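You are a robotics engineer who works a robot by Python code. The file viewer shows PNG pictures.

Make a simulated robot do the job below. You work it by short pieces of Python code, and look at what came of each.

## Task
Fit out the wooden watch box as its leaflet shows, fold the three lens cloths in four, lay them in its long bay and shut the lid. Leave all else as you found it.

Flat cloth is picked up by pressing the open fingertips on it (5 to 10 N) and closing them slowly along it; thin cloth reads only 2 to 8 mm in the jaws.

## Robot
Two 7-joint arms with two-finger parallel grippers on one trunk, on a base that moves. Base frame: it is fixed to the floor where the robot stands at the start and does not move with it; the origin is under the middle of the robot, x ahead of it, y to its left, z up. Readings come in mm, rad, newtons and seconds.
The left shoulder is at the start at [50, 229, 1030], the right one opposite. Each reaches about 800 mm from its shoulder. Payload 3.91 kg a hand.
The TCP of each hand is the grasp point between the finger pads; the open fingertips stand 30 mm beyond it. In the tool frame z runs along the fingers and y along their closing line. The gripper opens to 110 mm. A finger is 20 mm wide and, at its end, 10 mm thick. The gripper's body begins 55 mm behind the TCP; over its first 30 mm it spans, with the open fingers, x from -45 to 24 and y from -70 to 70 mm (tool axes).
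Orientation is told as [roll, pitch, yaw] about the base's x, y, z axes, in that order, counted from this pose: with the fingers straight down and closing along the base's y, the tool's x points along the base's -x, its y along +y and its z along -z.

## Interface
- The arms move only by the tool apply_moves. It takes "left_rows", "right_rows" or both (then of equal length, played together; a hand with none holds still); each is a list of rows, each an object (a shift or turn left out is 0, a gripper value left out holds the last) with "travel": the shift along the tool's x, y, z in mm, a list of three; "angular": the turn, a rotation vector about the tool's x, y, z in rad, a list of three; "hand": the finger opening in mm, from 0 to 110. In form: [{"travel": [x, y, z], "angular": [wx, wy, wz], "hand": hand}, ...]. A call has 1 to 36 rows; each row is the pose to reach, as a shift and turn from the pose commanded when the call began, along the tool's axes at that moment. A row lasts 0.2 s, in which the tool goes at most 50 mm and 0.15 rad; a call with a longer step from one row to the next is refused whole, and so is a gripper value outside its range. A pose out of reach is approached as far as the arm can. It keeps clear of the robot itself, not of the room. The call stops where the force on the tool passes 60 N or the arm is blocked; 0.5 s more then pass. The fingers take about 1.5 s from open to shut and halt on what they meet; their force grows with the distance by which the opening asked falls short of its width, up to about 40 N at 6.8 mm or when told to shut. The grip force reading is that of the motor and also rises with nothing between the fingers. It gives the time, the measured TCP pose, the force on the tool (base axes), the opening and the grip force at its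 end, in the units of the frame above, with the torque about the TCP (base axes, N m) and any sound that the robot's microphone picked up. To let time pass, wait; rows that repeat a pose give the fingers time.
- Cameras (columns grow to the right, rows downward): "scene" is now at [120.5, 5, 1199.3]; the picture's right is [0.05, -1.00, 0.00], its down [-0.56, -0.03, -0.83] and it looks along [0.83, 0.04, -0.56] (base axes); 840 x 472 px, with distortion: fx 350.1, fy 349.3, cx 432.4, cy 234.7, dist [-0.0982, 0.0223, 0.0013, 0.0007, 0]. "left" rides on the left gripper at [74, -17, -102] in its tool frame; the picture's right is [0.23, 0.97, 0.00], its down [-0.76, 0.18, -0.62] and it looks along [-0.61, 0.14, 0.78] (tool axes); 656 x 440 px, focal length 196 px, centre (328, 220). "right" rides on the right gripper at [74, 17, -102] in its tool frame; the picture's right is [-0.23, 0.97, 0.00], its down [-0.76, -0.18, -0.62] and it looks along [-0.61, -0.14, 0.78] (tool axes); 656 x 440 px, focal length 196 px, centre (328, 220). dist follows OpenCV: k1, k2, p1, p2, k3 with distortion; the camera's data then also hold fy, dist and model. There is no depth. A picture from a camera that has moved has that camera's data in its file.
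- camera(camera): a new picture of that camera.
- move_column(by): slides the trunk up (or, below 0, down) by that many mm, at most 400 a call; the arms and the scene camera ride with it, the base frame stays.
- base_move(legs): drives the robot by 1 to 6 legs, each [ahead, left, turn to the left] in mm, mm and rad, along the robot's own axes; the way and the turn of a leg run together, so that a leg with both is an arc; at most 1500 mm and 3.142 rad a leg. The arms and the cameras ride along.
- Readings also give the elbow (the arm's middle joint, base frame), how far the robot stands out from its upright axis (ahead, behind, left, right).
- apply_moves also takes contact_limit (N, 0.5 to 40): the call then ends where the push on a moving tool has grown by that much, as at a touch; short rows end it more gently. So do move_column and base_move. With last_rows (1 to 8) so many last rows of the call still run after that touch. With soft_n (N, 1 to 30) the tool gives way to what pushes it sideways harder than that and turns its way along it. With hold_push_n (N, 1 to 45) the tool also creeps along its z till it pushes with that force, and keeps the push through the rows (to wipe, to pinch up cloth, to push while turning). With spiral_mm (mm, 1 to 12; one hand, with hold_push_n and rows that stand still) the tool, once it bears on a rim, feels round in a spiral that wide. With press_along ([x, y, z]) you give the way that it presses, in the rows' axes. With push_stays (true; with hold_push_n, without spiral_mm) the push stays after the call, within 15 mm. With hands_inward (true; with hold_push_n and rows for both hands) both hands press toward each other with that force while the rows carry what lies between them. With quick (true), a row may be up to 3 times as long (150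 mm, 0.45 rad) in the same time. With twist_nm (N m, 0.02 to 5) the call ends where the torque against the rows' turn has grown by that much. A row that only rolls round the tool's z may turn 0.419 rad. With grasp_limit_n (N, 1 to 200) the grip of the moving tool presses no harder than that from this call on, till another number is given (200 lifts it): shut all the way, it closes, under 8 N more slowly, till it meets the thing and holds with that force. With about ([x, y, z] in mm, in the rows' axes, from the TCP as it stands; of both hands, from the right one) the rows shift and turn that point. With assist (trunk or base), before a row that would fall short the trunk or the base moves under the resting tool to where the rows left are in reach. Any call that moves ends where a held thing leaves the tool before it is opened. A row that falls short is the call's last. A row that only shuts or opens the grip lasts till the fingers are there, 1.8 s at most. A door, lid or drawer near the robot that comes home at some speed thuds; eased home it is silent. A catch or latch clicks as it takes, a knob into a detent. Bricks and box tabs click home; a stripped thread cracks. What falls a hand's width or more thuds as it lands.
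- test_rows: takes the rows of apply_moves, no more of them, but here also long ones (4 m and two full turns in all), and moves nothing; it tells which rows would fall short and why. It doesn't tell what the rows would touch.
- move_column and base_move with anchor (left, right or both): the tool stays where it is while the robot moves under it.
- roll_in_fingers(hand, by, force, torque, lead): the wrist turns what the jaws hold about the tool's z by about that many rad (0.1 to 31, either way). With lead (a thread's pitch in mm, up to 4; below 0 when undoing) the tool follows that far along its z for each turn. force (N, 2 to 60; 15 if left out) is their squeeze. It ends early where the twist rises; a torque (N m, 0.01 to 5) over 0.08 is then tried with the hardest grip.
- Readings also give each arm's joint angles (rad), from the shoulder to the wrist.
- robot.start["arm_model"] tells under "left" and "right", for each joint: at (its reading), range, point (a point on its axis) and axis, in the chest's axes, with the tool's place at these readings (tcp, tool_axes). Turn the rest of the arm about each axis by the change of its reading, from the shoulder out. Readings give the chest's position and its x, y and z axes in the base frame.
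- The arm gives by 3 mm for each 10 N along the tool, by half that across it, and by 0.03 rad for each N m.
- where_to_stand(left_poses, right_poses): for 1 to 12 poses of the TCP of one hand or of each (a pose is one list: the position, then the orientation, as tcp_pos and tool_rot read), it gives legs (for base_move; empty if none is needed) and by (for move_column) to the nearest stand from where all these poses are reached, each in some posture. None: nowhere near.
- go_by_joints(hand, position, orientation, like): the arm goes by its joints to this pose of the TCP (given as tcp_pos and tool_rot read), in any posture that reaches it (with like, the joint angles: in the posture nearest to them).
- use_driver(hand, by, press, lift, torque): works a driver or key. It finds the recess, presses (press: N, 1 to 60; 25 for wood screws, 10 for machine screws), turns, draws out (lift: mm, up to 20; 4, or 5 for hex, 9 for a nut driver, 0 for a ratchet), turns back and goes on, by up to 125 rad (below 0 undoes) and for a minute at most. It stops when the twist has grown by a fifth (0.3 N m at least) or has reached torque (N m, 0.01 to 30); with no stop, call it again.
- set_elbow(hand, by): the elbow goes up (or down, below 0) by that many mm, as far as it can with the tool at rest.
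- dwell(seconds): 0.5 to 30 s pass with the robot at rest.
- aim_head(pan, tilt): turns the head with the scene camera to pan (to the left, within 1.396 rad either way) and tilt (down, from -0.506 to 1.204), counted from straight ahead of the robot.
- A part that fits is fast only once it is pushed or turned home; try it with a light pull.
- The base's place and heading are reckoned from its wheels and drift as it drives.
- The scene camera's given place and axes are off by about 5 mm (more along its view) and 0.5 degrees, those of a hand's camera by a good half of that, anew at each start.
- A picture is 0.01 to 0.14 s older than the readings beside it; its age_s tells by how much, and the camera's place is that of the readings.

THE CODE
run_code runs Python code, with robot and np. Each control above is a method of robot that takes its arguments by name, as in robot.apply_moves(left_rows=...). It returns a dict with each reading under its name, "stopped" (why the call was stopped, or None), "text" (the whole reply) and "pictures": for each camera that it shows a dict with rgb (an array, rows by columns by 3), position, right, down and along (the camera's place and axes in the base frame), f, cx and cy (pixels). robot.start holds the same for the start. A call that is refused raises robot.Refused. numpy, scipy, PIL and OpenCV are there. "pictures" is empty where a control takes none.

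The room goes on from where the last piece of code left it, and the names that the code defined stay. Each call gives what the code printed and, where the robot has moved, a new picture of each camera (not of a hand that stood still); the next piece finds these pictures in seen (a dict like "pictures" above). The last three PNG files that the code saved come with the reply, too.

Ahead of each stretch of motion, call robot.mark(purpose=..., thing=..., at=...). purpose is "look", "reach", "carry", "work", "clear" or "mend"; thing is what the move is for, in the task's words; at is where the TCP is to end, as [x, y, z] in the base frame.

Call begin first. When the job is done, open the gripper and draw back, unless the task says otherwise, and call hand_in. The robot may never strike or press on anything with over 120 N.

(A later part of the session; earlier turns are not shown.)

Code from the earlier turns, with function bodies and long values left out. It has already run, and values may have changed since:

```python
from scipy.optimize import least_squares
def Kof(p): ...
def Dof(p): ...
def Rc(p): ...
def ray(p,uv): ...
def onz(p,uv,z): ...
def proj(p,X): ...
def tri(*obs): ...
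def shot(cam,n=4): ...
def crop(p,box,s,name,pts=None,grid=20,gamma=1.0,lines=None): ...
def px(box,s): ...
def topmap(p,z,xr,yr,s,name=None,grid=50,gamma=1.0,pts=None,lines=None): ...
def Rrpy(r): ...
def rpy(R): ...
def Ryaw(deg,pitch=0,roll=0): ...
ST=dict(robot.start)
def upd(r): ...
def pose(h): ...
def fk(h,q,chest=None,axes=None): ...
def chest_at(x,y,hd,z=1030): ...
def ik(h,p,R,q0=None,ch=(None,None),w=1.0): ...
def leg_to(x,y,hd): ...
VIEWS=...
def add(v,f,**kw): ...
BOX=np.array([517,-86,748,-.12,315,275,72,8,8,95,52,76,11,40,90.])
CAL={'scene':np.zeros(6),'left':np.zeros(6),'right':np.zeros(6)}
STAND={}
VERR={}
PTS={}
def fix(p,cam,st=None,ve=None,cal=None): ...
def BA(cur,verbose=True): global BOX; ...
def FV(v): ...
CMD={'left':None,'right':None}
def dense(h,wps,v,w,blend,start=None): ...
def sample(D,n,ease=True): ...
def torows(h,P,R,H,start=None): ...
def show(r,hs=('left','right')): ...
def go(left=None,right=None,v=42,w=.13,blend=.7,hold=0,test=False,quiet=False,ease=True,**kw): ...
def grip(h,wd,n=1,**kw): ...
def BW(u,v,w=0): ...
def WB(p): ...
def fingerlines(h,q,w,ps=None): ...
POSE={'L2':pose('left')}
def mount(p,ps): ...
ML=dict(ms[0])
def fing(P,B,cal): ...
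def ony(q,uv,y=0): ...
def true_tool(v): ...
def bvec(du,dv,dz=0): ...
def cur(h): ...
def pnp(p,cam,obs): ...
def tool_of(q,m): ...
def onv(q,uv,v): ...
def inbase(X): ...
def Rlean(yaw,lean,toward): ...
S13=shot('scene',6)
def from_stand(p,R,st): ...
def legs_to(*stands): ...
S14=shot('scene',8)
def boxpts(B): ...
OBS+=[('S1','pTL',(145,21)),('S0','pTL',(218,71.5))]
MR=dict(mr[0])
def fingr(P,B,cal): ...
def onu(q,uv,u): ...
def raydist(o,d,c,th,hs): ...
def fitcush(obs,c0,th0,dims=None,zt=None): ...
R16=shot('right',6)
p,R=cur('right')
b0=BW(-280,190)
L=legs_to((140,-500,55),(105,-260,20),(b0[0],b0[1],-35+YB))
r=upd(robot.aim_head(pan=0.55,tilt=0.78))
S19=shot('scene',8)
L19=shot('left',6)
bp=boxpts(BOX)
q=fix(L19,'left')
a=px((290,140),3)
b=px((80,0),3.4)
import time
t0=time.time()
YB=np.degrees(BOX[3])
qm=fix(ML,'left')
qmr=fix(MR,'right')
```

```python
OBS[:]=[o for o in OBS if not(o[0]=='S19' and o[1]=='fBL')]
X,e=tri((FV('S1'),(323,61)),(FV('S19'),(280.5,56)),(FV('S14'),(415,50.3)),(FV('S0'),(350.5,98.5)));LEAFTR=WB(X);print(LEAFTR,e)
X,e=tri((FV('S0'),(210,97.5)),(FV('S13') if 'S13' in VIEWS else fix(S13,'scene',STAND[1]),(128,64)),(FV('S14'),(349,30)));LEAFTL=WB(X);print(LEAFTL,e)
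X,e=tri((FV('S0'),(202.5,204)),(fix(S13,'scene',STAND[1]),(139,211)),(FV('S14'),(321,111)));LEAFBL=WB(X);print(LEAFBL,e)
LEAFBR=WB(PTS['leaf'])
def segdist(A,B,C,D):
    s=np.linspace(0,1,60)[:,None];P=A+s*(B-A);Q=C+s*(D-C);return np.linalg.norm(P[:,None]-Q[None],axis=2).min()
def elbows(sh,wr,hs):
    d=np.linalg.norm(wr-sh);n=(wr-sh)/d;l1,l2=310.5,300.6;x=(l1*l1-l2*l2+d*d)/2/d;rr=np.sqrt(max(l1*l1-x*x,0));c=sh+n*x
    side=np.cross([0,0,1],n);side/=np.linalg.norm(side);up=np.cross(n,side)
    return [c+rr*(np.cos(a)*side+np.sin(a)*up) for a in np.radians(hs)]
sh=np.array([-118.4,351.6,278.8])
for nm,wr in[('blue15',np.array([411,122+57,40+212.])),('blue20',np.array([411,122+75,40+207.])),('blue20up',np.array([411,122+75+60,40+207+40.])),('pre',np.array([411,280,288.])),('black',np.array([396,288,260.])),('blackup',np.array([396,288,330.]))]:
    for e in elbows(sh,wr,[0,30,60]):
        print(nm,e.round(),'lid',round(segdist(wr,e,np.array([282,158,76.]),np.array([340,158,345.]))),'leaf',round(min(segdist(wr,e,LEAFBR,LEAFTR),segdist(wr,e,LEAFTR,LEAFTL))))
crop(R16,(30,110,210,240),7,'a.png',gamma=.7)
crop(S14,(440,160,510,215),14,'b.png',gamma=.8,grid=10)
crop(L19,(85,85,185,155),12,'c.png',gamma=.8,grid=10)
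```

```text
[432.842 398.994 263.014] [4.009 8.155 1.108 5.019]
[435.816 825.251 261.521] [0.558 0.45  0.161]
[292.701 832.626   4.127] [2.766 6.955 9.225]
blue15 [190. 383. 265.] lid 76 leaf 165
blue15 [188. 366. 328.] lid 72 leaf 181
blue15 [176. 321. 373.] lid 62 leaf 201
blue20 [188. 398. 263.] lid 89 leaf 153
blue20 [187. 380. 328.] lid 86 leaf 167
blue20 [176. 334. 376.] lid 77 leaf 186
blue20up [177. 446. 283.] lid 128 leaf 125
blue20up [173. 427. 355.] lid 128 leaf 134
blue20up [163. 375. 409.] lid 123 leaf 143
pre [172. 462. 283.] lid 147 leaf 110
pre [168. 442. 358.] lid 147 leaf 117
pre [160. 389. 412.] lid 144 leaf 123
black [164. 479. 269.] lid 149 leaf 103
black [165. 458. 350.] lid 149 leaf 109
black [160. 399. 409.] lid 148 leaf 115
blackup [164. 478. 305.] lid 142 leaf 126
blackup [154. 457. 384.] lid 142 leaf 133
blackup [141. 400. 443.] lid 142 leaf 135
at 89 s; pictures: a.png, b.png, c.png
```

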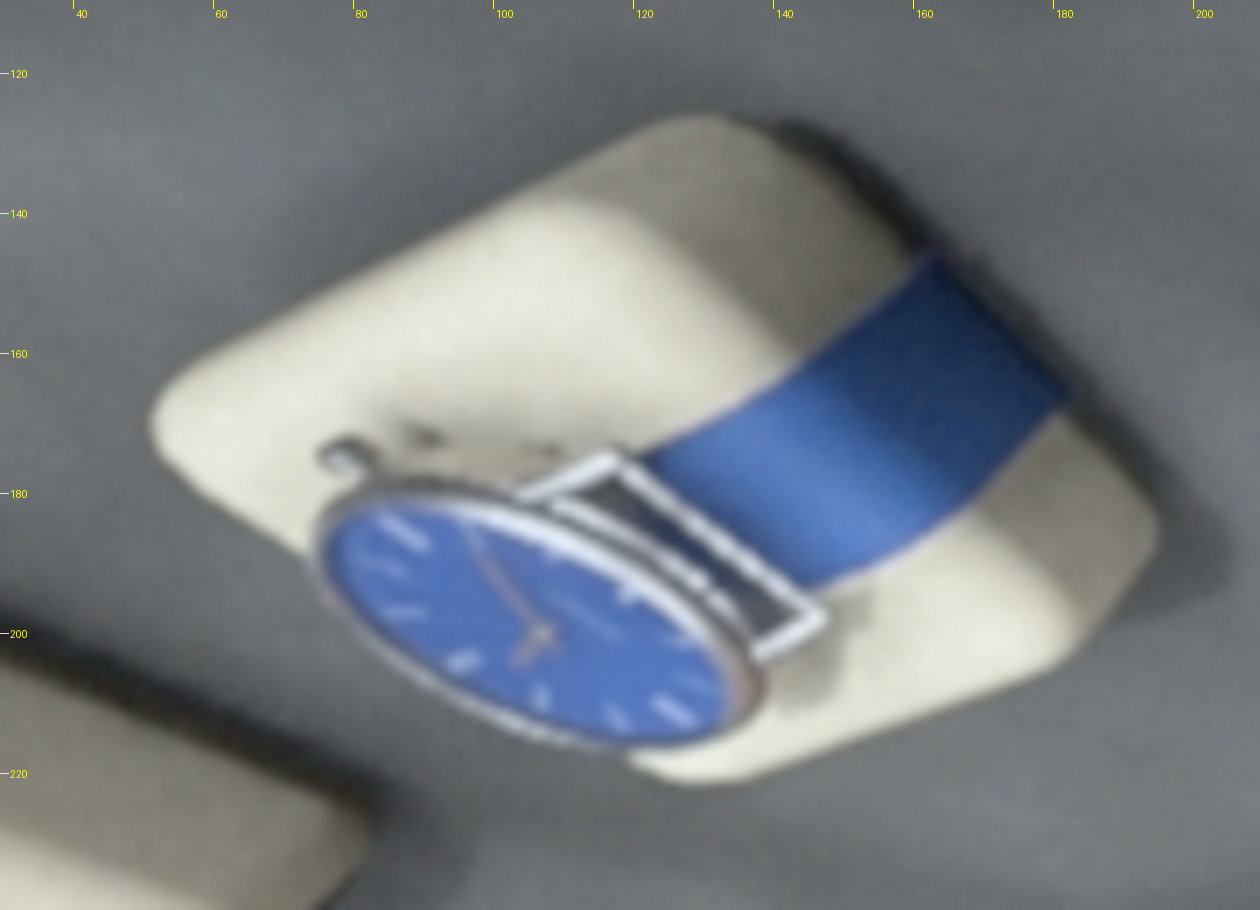

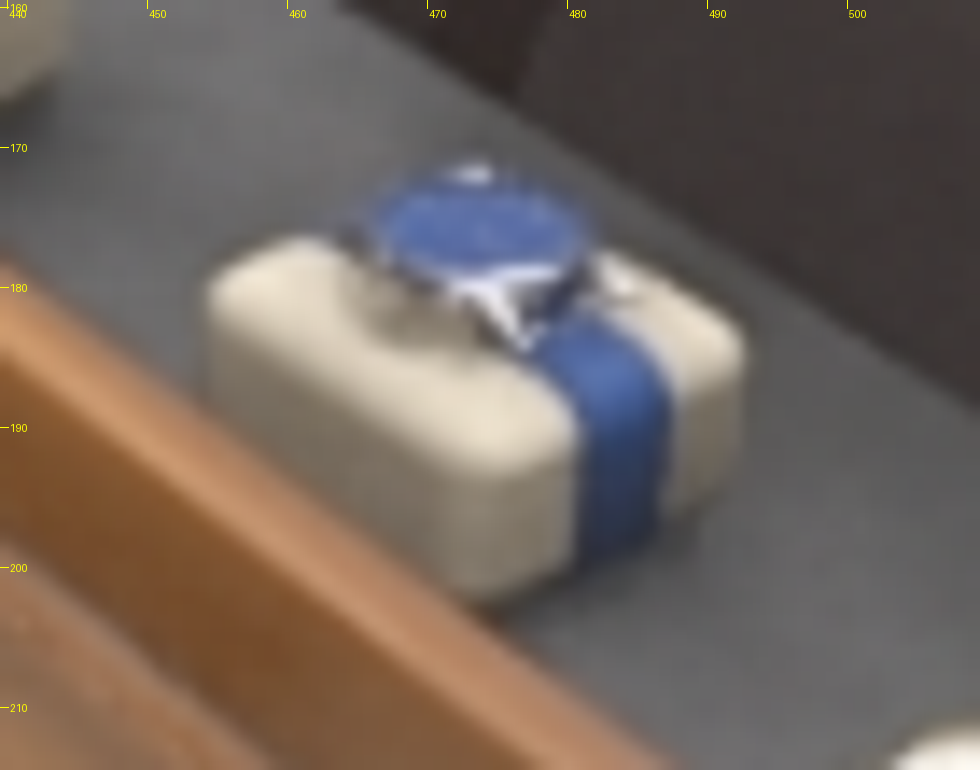

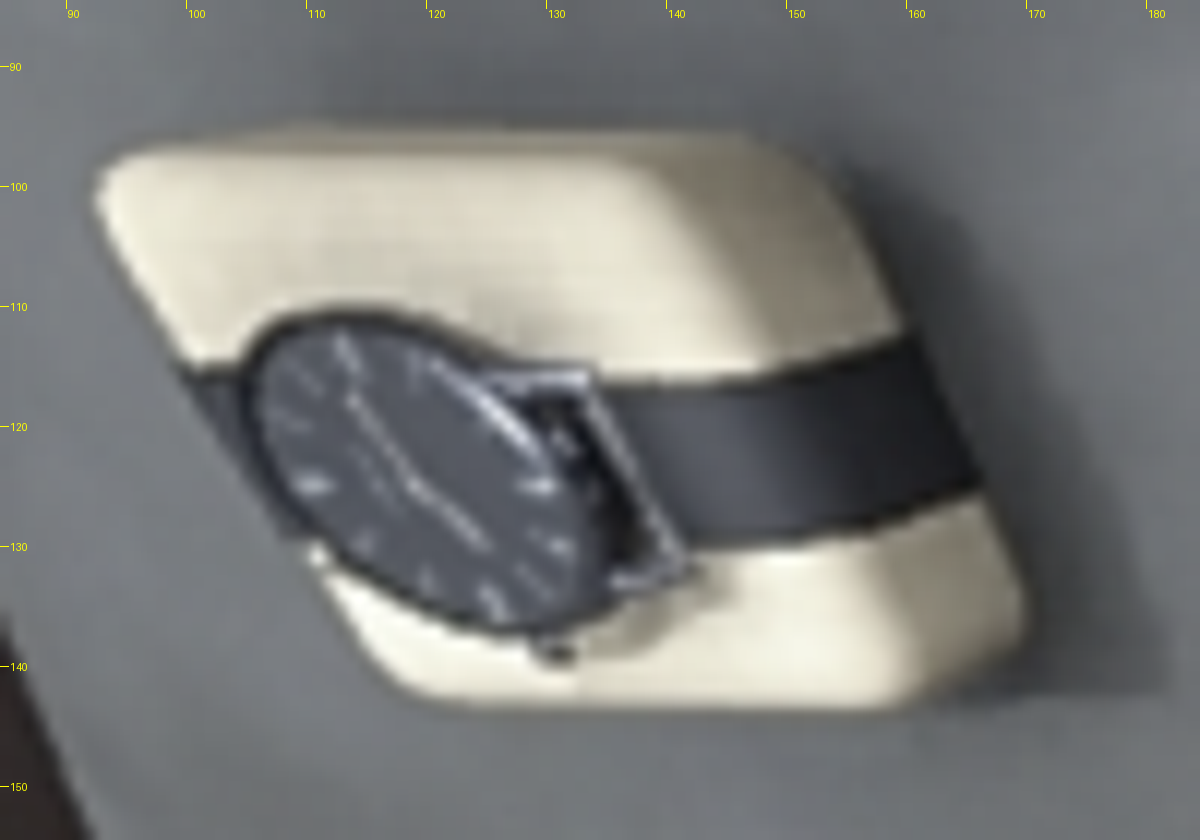

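```python
DIM=(72.5,63.7,39.2,10.5)
q16=fix(R16,'right',STAND[2],VERR['R15']);a=px((30,110),7);b=px((440,160),14);c=px((85,85),12);d=px((240,120),6)
xb=fitcush([(q16,[a(*p) for p in[(149,425),(200,357),(400,256),(630,133),(700,114),(800,145),(900,235),(1100,435),(1160,525),(1110,605),(1040,672),(880,733),(715,787),(240,520)]]),
 (FV('S14'),[b(*p) for p in[(206,300),(290,237),(746,350),(742,460),(690,530),(530,590),(680,285)]]),
 (FV('L1'),[d(*p) for p in[(528,385),(538,352),(600,342),(548,503),(570,510),(660,498)]])],PTS['blu'],BOX[3]+np.pi/2,DIM)
xk=fitcush([(FV('L19'),[c(*p) for p in[(94,195),(140,148),(400,126),(720,131),(820,172),(890,310),(1028,605),(990,660),(890,706),(470,704),(365,645),(150,315)]]),
 (FV('L1'),[d(*p) for p in[(933,305),(955,283),(1070,244),(1100,255),(1117,310),(1126,400),(1100,432),(945,380)]])],PTS['blk'],BOX[3]+.25,DIM)
print(WB([xb[0],xb[1],0]),WB([xk[0],xk[1],0]))
ybl=np.degrees(xb[2]);RB=Rlean(ybl,17,ybl)
RG=Rlean(180+YB,7,YB)
lw=[(BW(250,245,215),Rlean(ybl,8,ybl),56),(BW(385,225,135),RB,54),(BW(411,185,110),RB,54)]
rw=[(BW(-220,-260,175),Rlean(85,7,85-180)),(BW(-20,-90,178),Rlean(140,7,140-180)),(BW(57,100,172),RG),(BW(57,114,158),RG,None,15)]
S=go(left=lw,right=rw,test=True)
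```

```text
cush [941.266 -24.64    1.483] 84.95227392245914 [ 0.1  0.3  0.2  1.   0.6 -0.4 -0.4 -0.2 -0.  -0.4 -0.4  0.3  0.5 -0.4  0.6 -0.5 -0.4  0.7  1.6 -0.2 -0.4 -0.8  1.   0.9 -0.   0.3 -0.2]
cush [948.884 143.365   0.154] 8.830878297742023 [-0.3  0.   0.1  0.4 -0.2 -1.5 -0.6 -0.7 -0.6  0.  -1.  -0.6 -0.2  0.6  0.6  1.9 -0.2 -0.2  1.1 -0.2]
[ 414.779  122.392 -750.135] [ 397.578  289.688 -750.135]
21 rows; every row is in reach
at 89 s; pictures: scene
```

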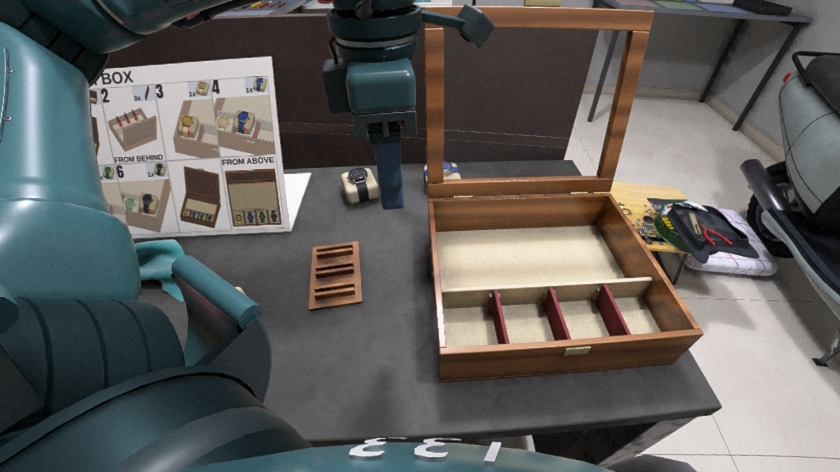

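```python
lw=[(BW(220,272,215),Rlean(ybl,8,ybl),56),(BW(400,268,145),RB,54),(BW(413,190,112),RB,54)]
robot.mark(purpose='carry',thing='gold watch',at=[float(x) for x in BW(57,114,92)])
r=go(left=lw,right=rw,blend=.6)
R20=shot('right',6);POSE['R20']=pose('right');L20=shot('left',6);POSE['L20']=pose('left');S20=shot('scene',4)
q=fix(R20,'right');bp=boxpts(BOX)
crop(R20,(150,30,520,280),3.5,'a.png',gamma=.7,pts=proj(q,[bp[k] for k in('FLt','iFLt','wLf','wLb','wLbf')]+[BW(97,78.1,59),BW(97,73.7,59),BW(9,78.1,59)]))
q=fix(L20,'left');crop(L20,(200,20,460,250),4,'b.png',gamma=.7,pts=proj(q,[PTS['blu']]))
print(WB(pose('right')[0]),WB(pose('left')[0]),WB(r['left_elbow']))
```

```text
t 93.5 stopped: None
  left [948.8, 42.9, 861.7] [-0.2 16.8 84.9] F [-0.2, 0.7, 0.1] T [-0.11, -0.03, 0.0] w 54.3 g 0.1 q [ 1.77  0.95 -1.87  1.12 -1.2   1.28 -0.78] el [754.0, 322.1, 1061.9]
  right [586.0, 19.7, 907.3] [  0.   -6.8 171.4] F [0.6, 0.2, -1.2] T [-0.05, 0.1, 0.02] w 37.2 g 23.7 q [ 1.69 -0.19 -1.47  1.44 -1.36  1.73  1.04] el [403.0, -201.0, 1065.1]
   ["left joints allow a turn about the tool's z of: [2.094, -3.84]", "right joints allow a turn about the tool's z of: [2.269, -4.014]", 'stops so far: 1']
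[ 56.856 113.942 157.165] [412.287 190.306 111.565] [178.502 437.782 311.765]
at 93 s; pictures: scene, right, left, a.png, b.png
```

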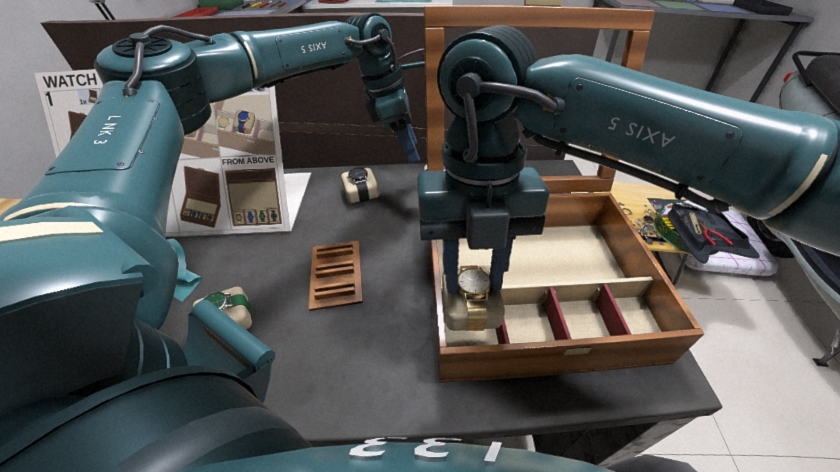

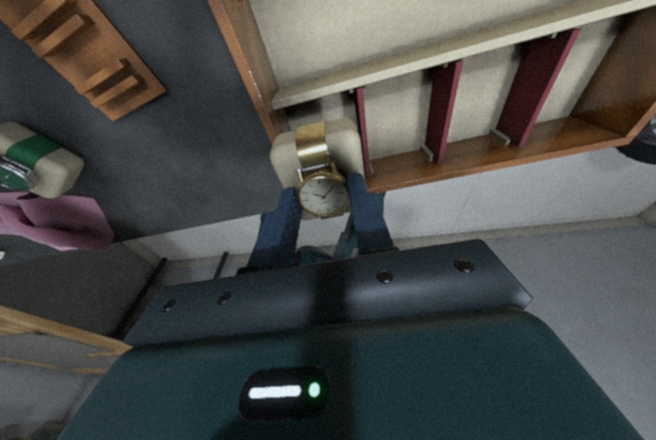

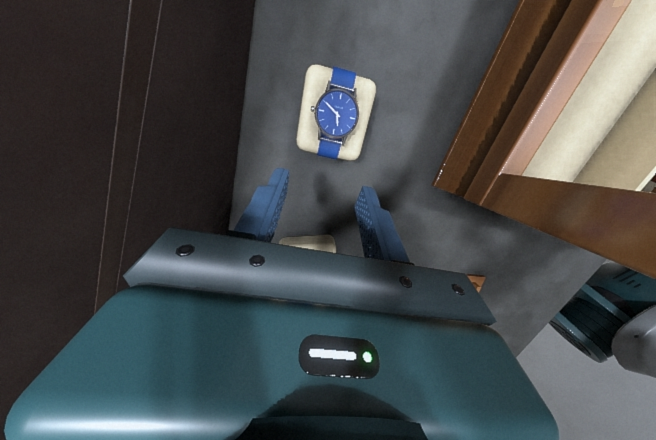

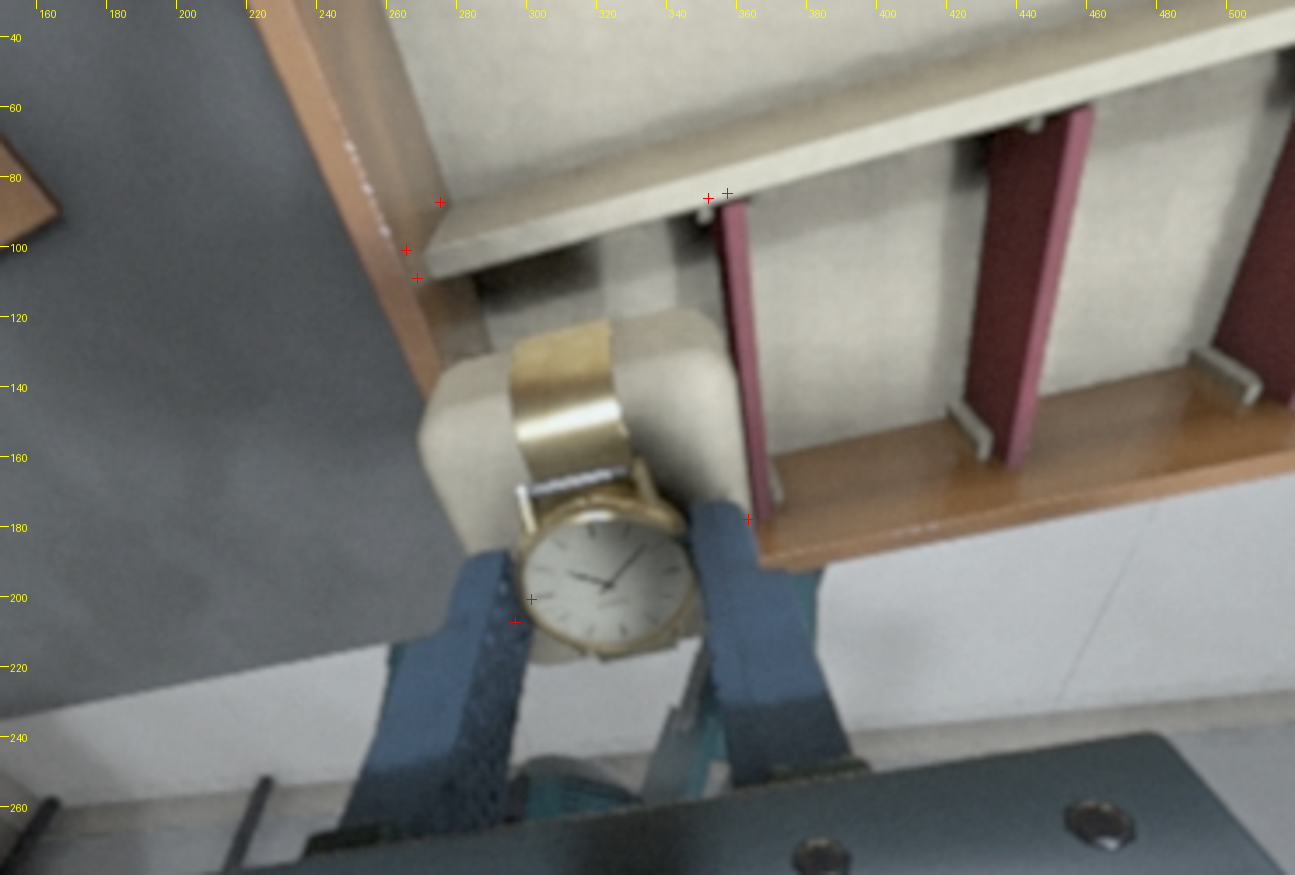

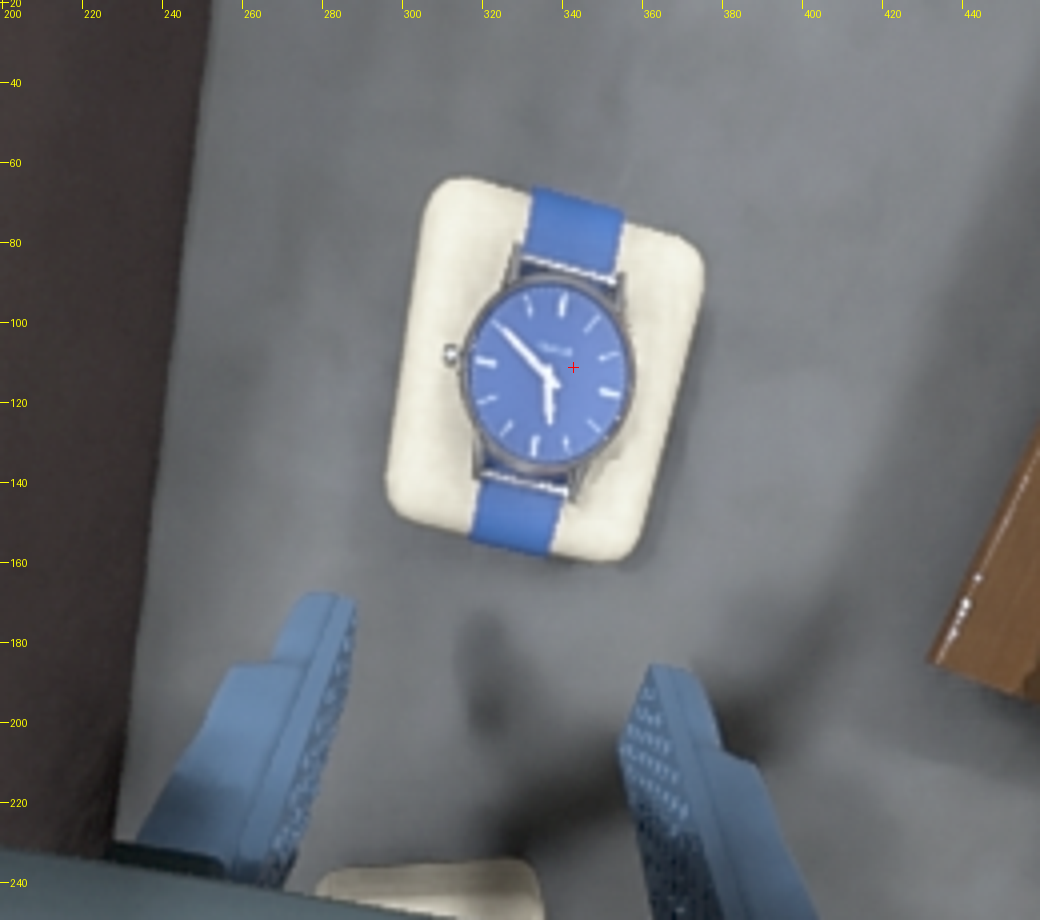

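```python
def pnp2(p,cam,obs):
    X=[BW(*k) for k,_ in obs];U=np.array([u for _,u in obs])
    def f(e): return np.r_[(proj(fix(p,cam,ve=e),X)-U).ravel()/.6,e/np.r_[[4]*3,[.005]*3]]
    s=least_squares(f,np.zeros(6),x_scale=[1,1,1,.002,.002,.002]);print('pnp',s.x,(s.fun[:-6]*.6).round(1));return fix(p,cam,ve=s.x),s.x
a=px((150,30),3.5)
q,e=pnp2(R20,'right',[((97.3,149.7,57.9),a(431,279)),((103.3,149.7,7.8),a(449,205)),((96.7,75.9,59),a(733,201)),((8.3,75.9,59),a(766,518)),((96.3,0,59),a(1083,106)),((8.3,0,59),a(1015,468))])
t,R=tool_of(q,qmr);print(WB(t),np.degrees(rpy(R)),YB)
dv=np.array([57,113.9])-WB(t)[:2];print(dv)
p,R=cur('right');p1=p+bvec(dv[0],dv[1],-6)
r=go(right=[(p1,R,None,6),(p1+[0,0,-50],R,None,12)],blend=.3,contact_limit=5,quiet=True)
if not r['stopped']: r=go(right=[(p1+[0,0,-66],R)],v=3,contact_limit=3,ease=False)
print(WB(pose('right')[0]))
R21=shot('right',4);crop(R21,(220,60,440,250),5,'a.png',gamma=.7)
```

```text
pnp [ 2.164  3.006  0.942 -0.001  0.002  0.002] [ 0.1  0.2  0.7 -0.1 -0.5 -0.2 -0.4  0.7  0.1 -0.3 -0.  -0.1]
[ 56.765 116.959 158.135] [  0.104  -6.872 171.533] -8.466603357515137
[ 0.235 -3.059]
t 97.8 stopped: stopped in row 5 (right hand): the force on the tool changed by as much as was asked; the commanded pose now lies on the row's line, as far along as the tool got
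  right [585.8, 16.9, 841.8] [  0.   -6.8 171.4] F [-0.2, -0.5, 0.2] T [0.02, -0.06, -0.02] w 37.2 g 23.8 q [ 1.58 -0.18 -1.58  1.47 -1.45  1.62  1.04] el [402.9, -206.0, 1032.8]
   ["right joints allow a turn about the tool's z of: [1.92, -4.014]", 'stops so far: 1', "stopped in row 5 (right hand): the force on the tool changed by as much as was asked; the commanded pose now lies on the row's line, as far along as the tool got"]
[ 57.071 111.143  91.665]
at 98 s; pictures: scene, right, a.png
```

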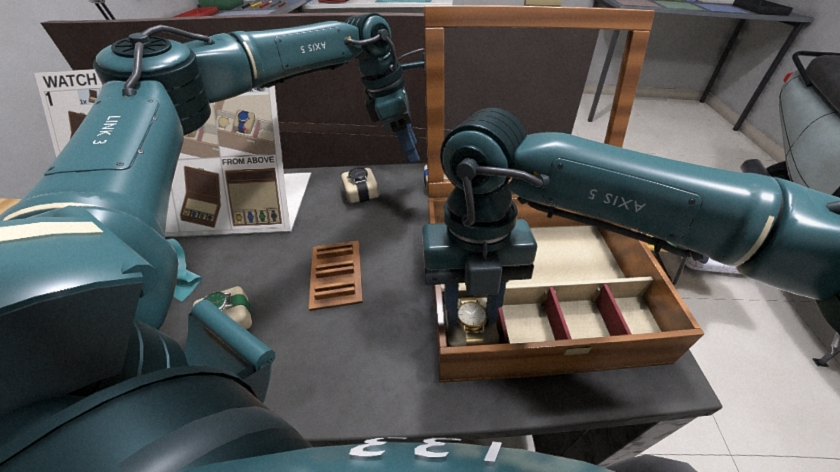

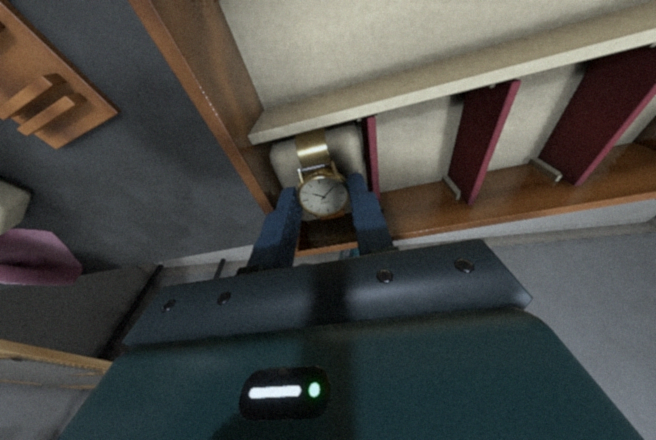

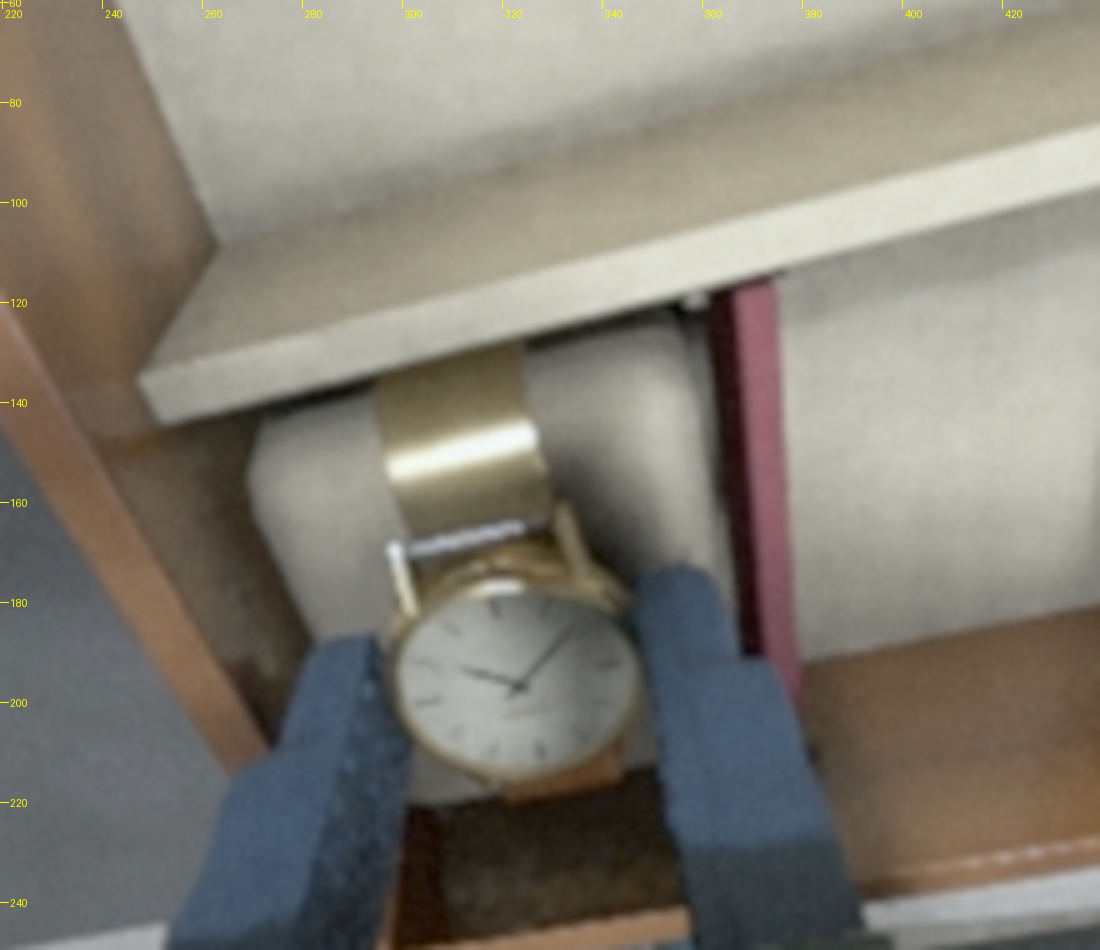

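```python
robot.mark(purpose='clear',thing='gold watch',at=[float(x) for x in BW(-120,-250,220)])
r=grip('right',45)
b=px((200,20),4);q=fix(L20,'left')
cb=onz(q,b(549,375),BOX[2]+50.3);print(WB(cb))
e1,e2=onz(q,b(577,198),BOX[2]+38),onz(q,b(511,546),BOX[2]+38);ybl=np.degrees(np.arctan2(*(e2-e1)[1::-1]));print(ybl,np.linalg.norm(onz(q,b(461,362),BOX[2]+50)-onz(q,b(636,388),BOX[2]+50)))
RB=Rlean(ybl,17,ybl)
def tcp_for(c,R,tipz): return np.array([c[0],c[1],tipz])-R[:,2]*30
p,R=cur('right')
tb=tcp_for(cb,RB,BOX[2]+44)
rw=[(p+[0,0,70],R),(BW(0,-60,200),R,None),(BW(-120,-250,220),Ryaw(165))]
lw=[(tb+[0,0,14]+bvec(0,22,8),RB,52),(tb+[0,0,12],RB,52,12)]
robot.mark(purpose='reach',thing='blue watch',at=[float(x) for x in tb])
r=go(left=lw,right=rw,blend=.5)
L22=shot('left',6);q=fix(L22,'left');crop(L22,(240,90,420,250),6,'b.png',gamma=.8,pts=proj(q,[cb]))
print(WB(pose('left')[0]),WB(r['left_elbow']))
```

```text
t 98.4 stopped: None
  right [586.2, 16.6, 841.9] [  0.   -7.3 171.4] F [-0.2, -0.3, 0.0] T [0.02, -0.05, -0.01] w 45.1 g 0.0 q [ 1.58 -0.18 -1.58  1.46 -1.45  1.63  1.03] el [403.0, -205.0, 1031.9]
   ["right joints allow a turn about the tool's z of: [1.92, -4.014]", 'stops so far: 1']
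[415.561 124.745  50.3  ]
86.20017398877987 36.5326077538856
t 101.5 stopped: None
  left [942.7, -13.1, 834.2] [-0.1 16.7 86.2] F [-0.1, 0.5, -0.5] T [-0.09, -0.01, -0.01] w 52.4 g 0.0 q [ 1.7   0.79 -1.87  1.01 -1.19  1.22 -0.73] el [757.1, 273.0, 1050.8]
  right [357.1, -314.6, 969.6] [  0.1   0.  165.1] F [-0.3, -0.3, 0.0] T [0.02, -0.04, 0.0] w 45.1 g 0.1 q [ 1.88  1.06 -1.51  1.98 -1.29  1.82  0.45] el [69.0, -351.0, 1080.9]
   ["left joints allow a turn about the tool's z of: [2.269, -3.84]", "right joints allow a turn about the tool's z of: [2.618, -3.491]", 'stops so far: 1']
[414.498 134.018  84.065] [188.798 389.673 300.665]
at 101 s; pictures: scene, right, left, b.png
```

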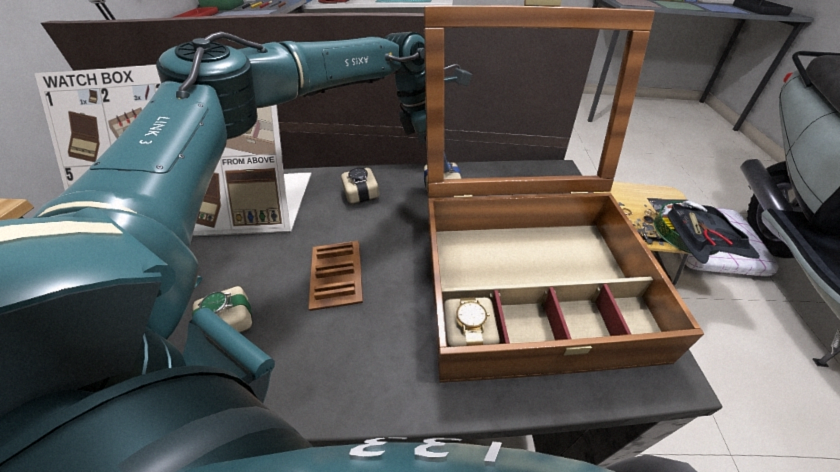

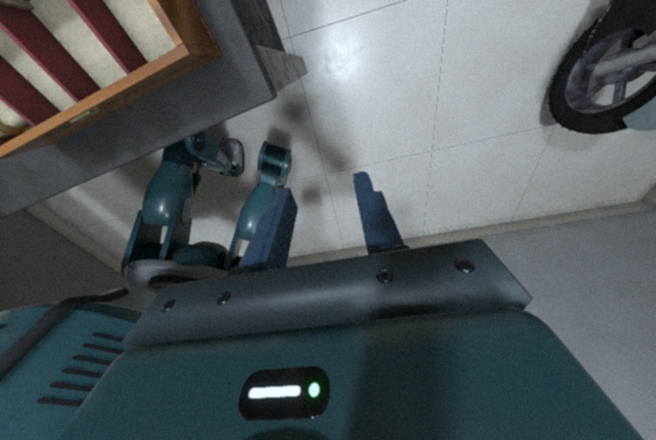

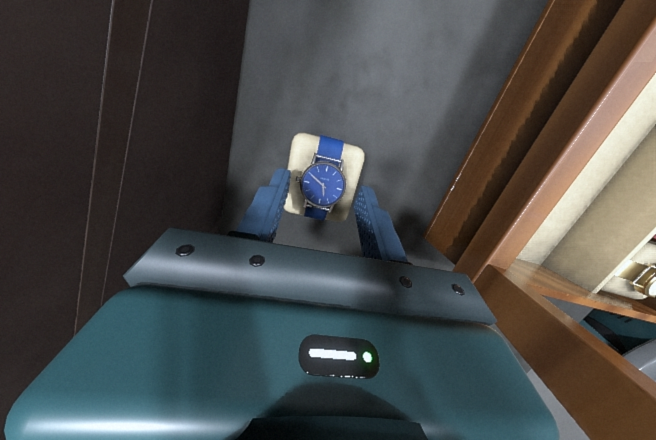

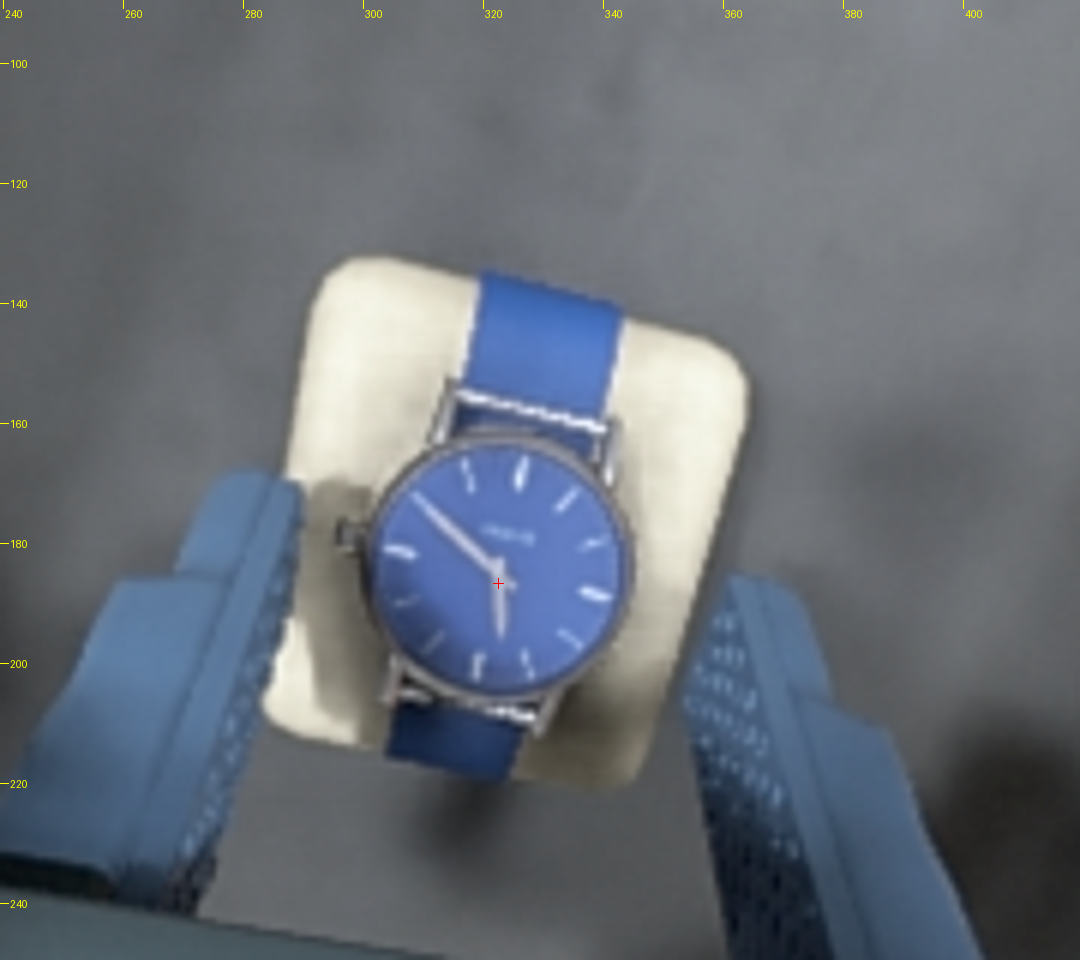

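```python
p,R=cur('left')
r=go(left=[(p+bvec(0,-3,-3),R,48),(p+bvec(0,-3,-19),R,48)],v=3,contact_limit=2.5,blend=0,ease=False)
print(WB(pose('left')[0]))
p,R=cur('left');r=go(left=[(p+[0,0,.4],R)],quiet=True)
r=grip('left',0,grasp_limit_n=25);GB=pose('left')
L23=shot('left',6);crop(L23,(240,90,420,250),6,'b.png',gamma=.8)
```

```text
t 103.4 stopped: stopped in row 7 (left hand): the force on the tool changed by as much as was asked; the commanded pose now lies on the row's line, as far along as the tool got
  left [941.9, -16.4, 820.2] [-0.1 16.7 86.2] F [0.6, 0.0, 0.7] T [0.04, 0.05, -0.02] w 48.4 g 0.2 q [ 1.66  0.78 -1.87  1.   -1.2   1.19 -0.73] el [758.1, 269.1, 1045.1]
   ["left joints allow a turn about the tool's z of: [2.269, -3.84]", 'stops so far: 1', "stopped in row 7 (left hand): the force on the tool changed by as much as was asked; the commanded pose now lies on the row's line, as far along as the tool got"]
[414.193 130.636  70.065]
t 104.7 stopped: None
  left [942.0, -15.7, 820.6] [-0.1 16.7 86.2] F [0.2, -0.3, 0.1] T [0.04, 0.01, 0.0] w 37.0 g 23.6 q [ 1.67  0.78 -1.86  1.   -1.2   1.19 -0.73] el [757.9, 269.9, 1045.1]
   ["left joints allow a turn about the tool's z of: [2.269, -3.84]", 'stops so far: 1']
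at 105 s; pictures: scene, left, b.png
```

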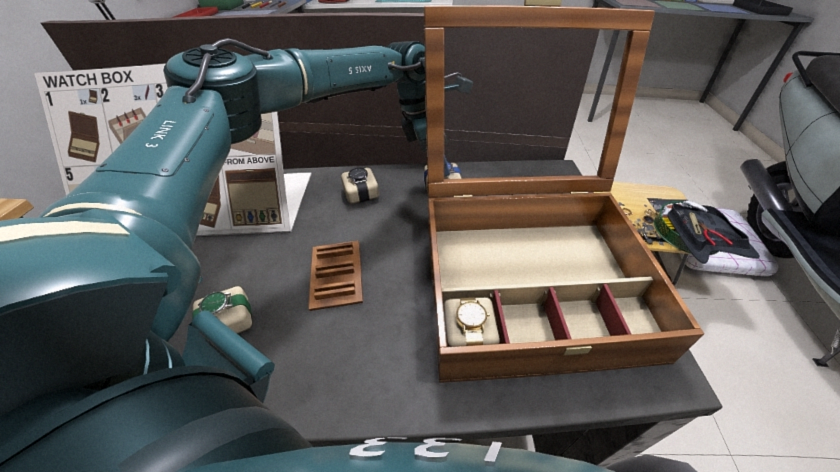

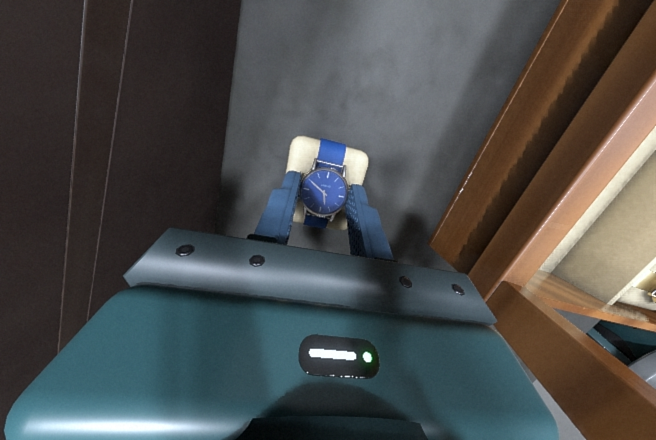

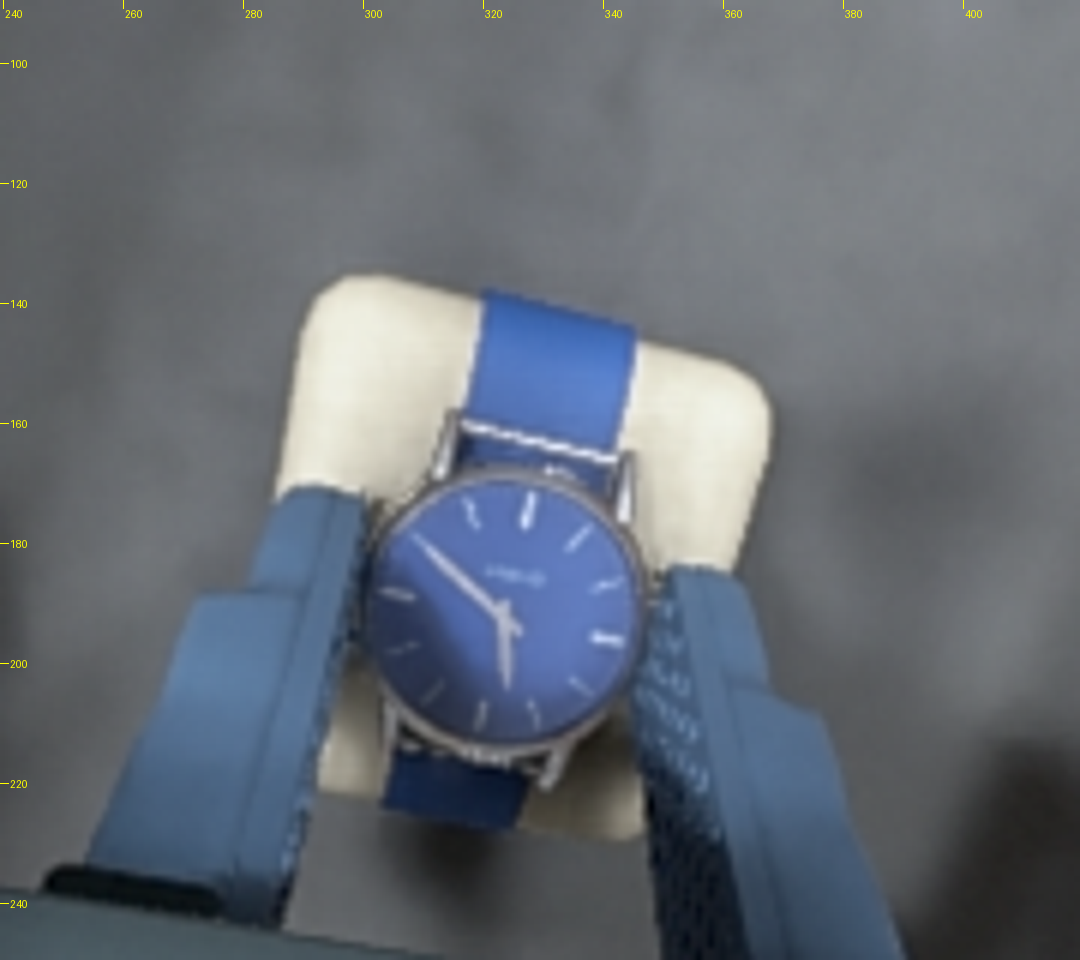

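```python
robot.mark(purpose='carry',thing='blue watch',at=[float(x) for x in BW(60,38,90)])
p,R=cur('left');RB2=Rlean(YB,17,YB)
lw=[(p+bvec(0,6,16),R,None,10),(BW(412,200,128),R),(BW(400,275,155),R),(BW(230,265,172),Rlean(70,17,70)),(BW(70,70,172),Rlean(YB+5,17,YB+5)),(BW(61,38.5,166),RB2,None,20),(BW(61,38.5,152),RB2,None,12)]
r=go(left=lw,blend=.55)
L24=shot('left',6);q=fix(L24,'left');bp=boxpts(BOX)
crop(L24,(130,30,530,280),3.3,'a.png',gamma=.8,pts=proj(q,[bp[k] for k in('FLt','iFLt','wLf','wRf','FRt','iFRt')]+[BW(u,v,59) for u in(8.3,96.5) for v in(75.9,0,-75.9)]))
print(WB(pose('left')[0]))
```

```text
t 109.9 stopped: None
  left [579.2, -54.8, 901.3] [ 0.1 16.9 -8.1] F [0.0, 0.9, 0.6] T [-0.14, -0.05, 0.05] w 37.0 g 23.4 q [ 1.84  0.59 -1.72  1.87 -1.07  1.43 -1.3 ] el [744.0, 216.0, 1097.1]
   ["left joints allow a turn about the tool's z of: [1.745, -4.887]", 'stops so far: 1']
[ 61.099  39.253 151.165]
at 110 s; pictures: scene, left, a.png
```

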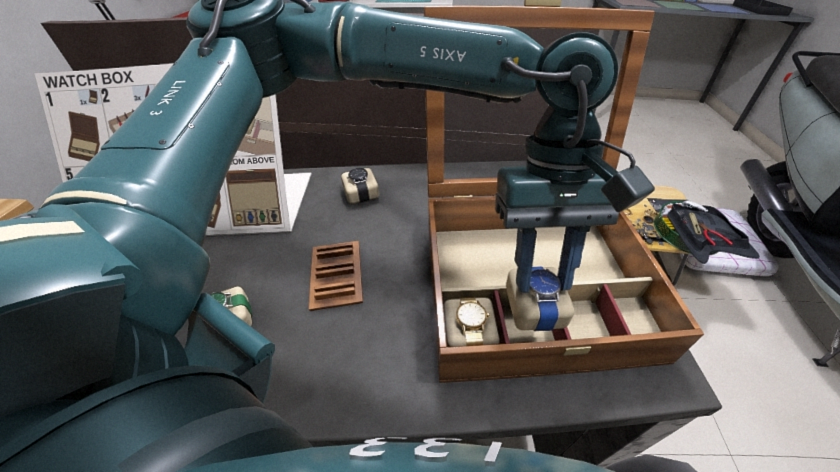

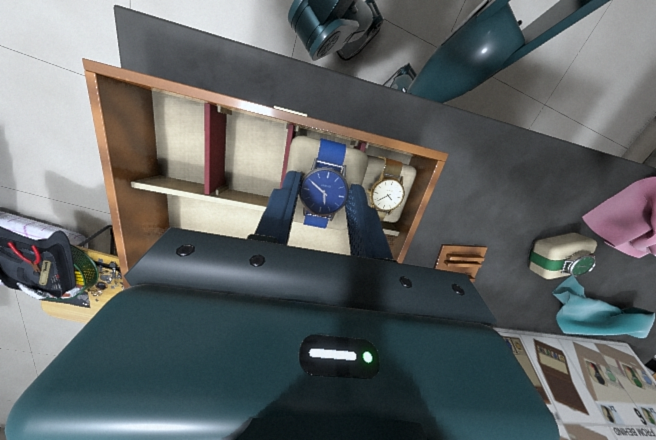

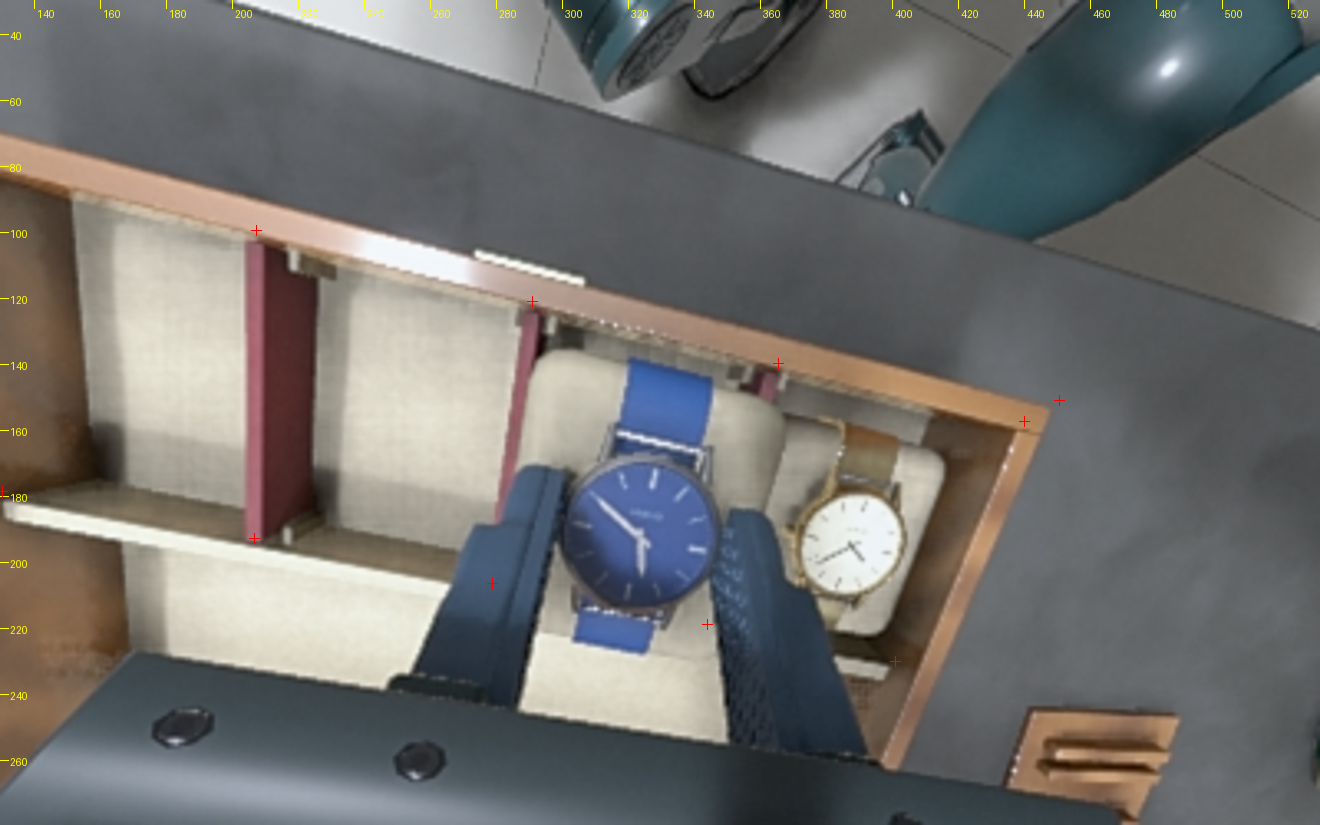

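```python
a=px((130,30),3.3)
q,e=pnp2(L24,'left',[((0,157.6,75.5),a(1050,408)),((7.9,149.7,75.5),a(1016,428)),((8.3,75.9,59),a(770,373)),((8.3,0,59),a(530,312)),((8.3,-75.9,59),a(254,241)),((96.5,-75.9,59),a(252,543)),((97.3,-149.7,57.9),a(4,502)),((103.3,149.7,57.9),a(884,680))])
t,R=tool_of(q,qm);print(WB(t),np.degrees(rpy(R)),YB)
def centre_in_box(q,uv,t,dz): return WB(onz(q,uv,t[2]-dz))
cw=centre_in_box(q,a(640,535),t,20.3);print(cw)
def place(h,dv,dz,**kw):
    p,R=cur(h);p1=p+bvec(dv[0],dv[1],-5)
    r=go(**{h:[(p1,R,None,6),(p1+[0,0,-(dz-15)],R,None,12)]},blend=.3,contact_limit=5,quiet=True)
    if not r['stopped']: r=go(**{h:[(p1+[0,0,-(dz+1)],R)]},v=3,contact_limit=3,ease=False)
    else: show(r,[h])
    print(WB(pose(h)[0]));return r
r=place('left',np.array([53,38])-cw[:2],151.2-90)
L25=shot('left',4);crop(L25,(220,60,440,250),5,'a.png',gamma=.8)
```

```text
pnp [-2.241  1.527  1.23  -0.     0.001 -0.001] [-0.1  0.  -0.2  0.3  0.7 -0.3 -0.6 -0.4  0.1  0.3  0.4  0.8 -0.2 -0.7 -0.  -0.1]
[ 58.8    40.011 152.13 ] [ 0.049 16.955 -8.22 ] -8.466603357515137
[ 50.483  39.532 131.83 ]
t 114.2 stopped: stopped in row 5 (left hand): the force on the tool changed by as much as was asked; the commanded pose now lies on the row's line, as far along as the tool got
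  left [581.5, -56.6, 841.1] [ 0.1 16.9 -8.6] F [0.1, 0.2, -0.2] T [-0.03, 0.03, 0.0] w 37.0 g 23.1 q [ 1.73  0.59 -1.78  1.87 -1.19  1.34 -1.32] el [747.9, 210.0, 1067.2]
   ["left joints allow a turn about the tool's z of: [1.745, -4.887]", 'stops so far: 1', "stopped in row 5 (left hand): the force on the tool changed by as much as was asked; the commanded pose now lies on the row's line, as far along as the tool got"]
[63.639 37.811 90.965]
at 114 s; pictures: scene, left, a.png
```

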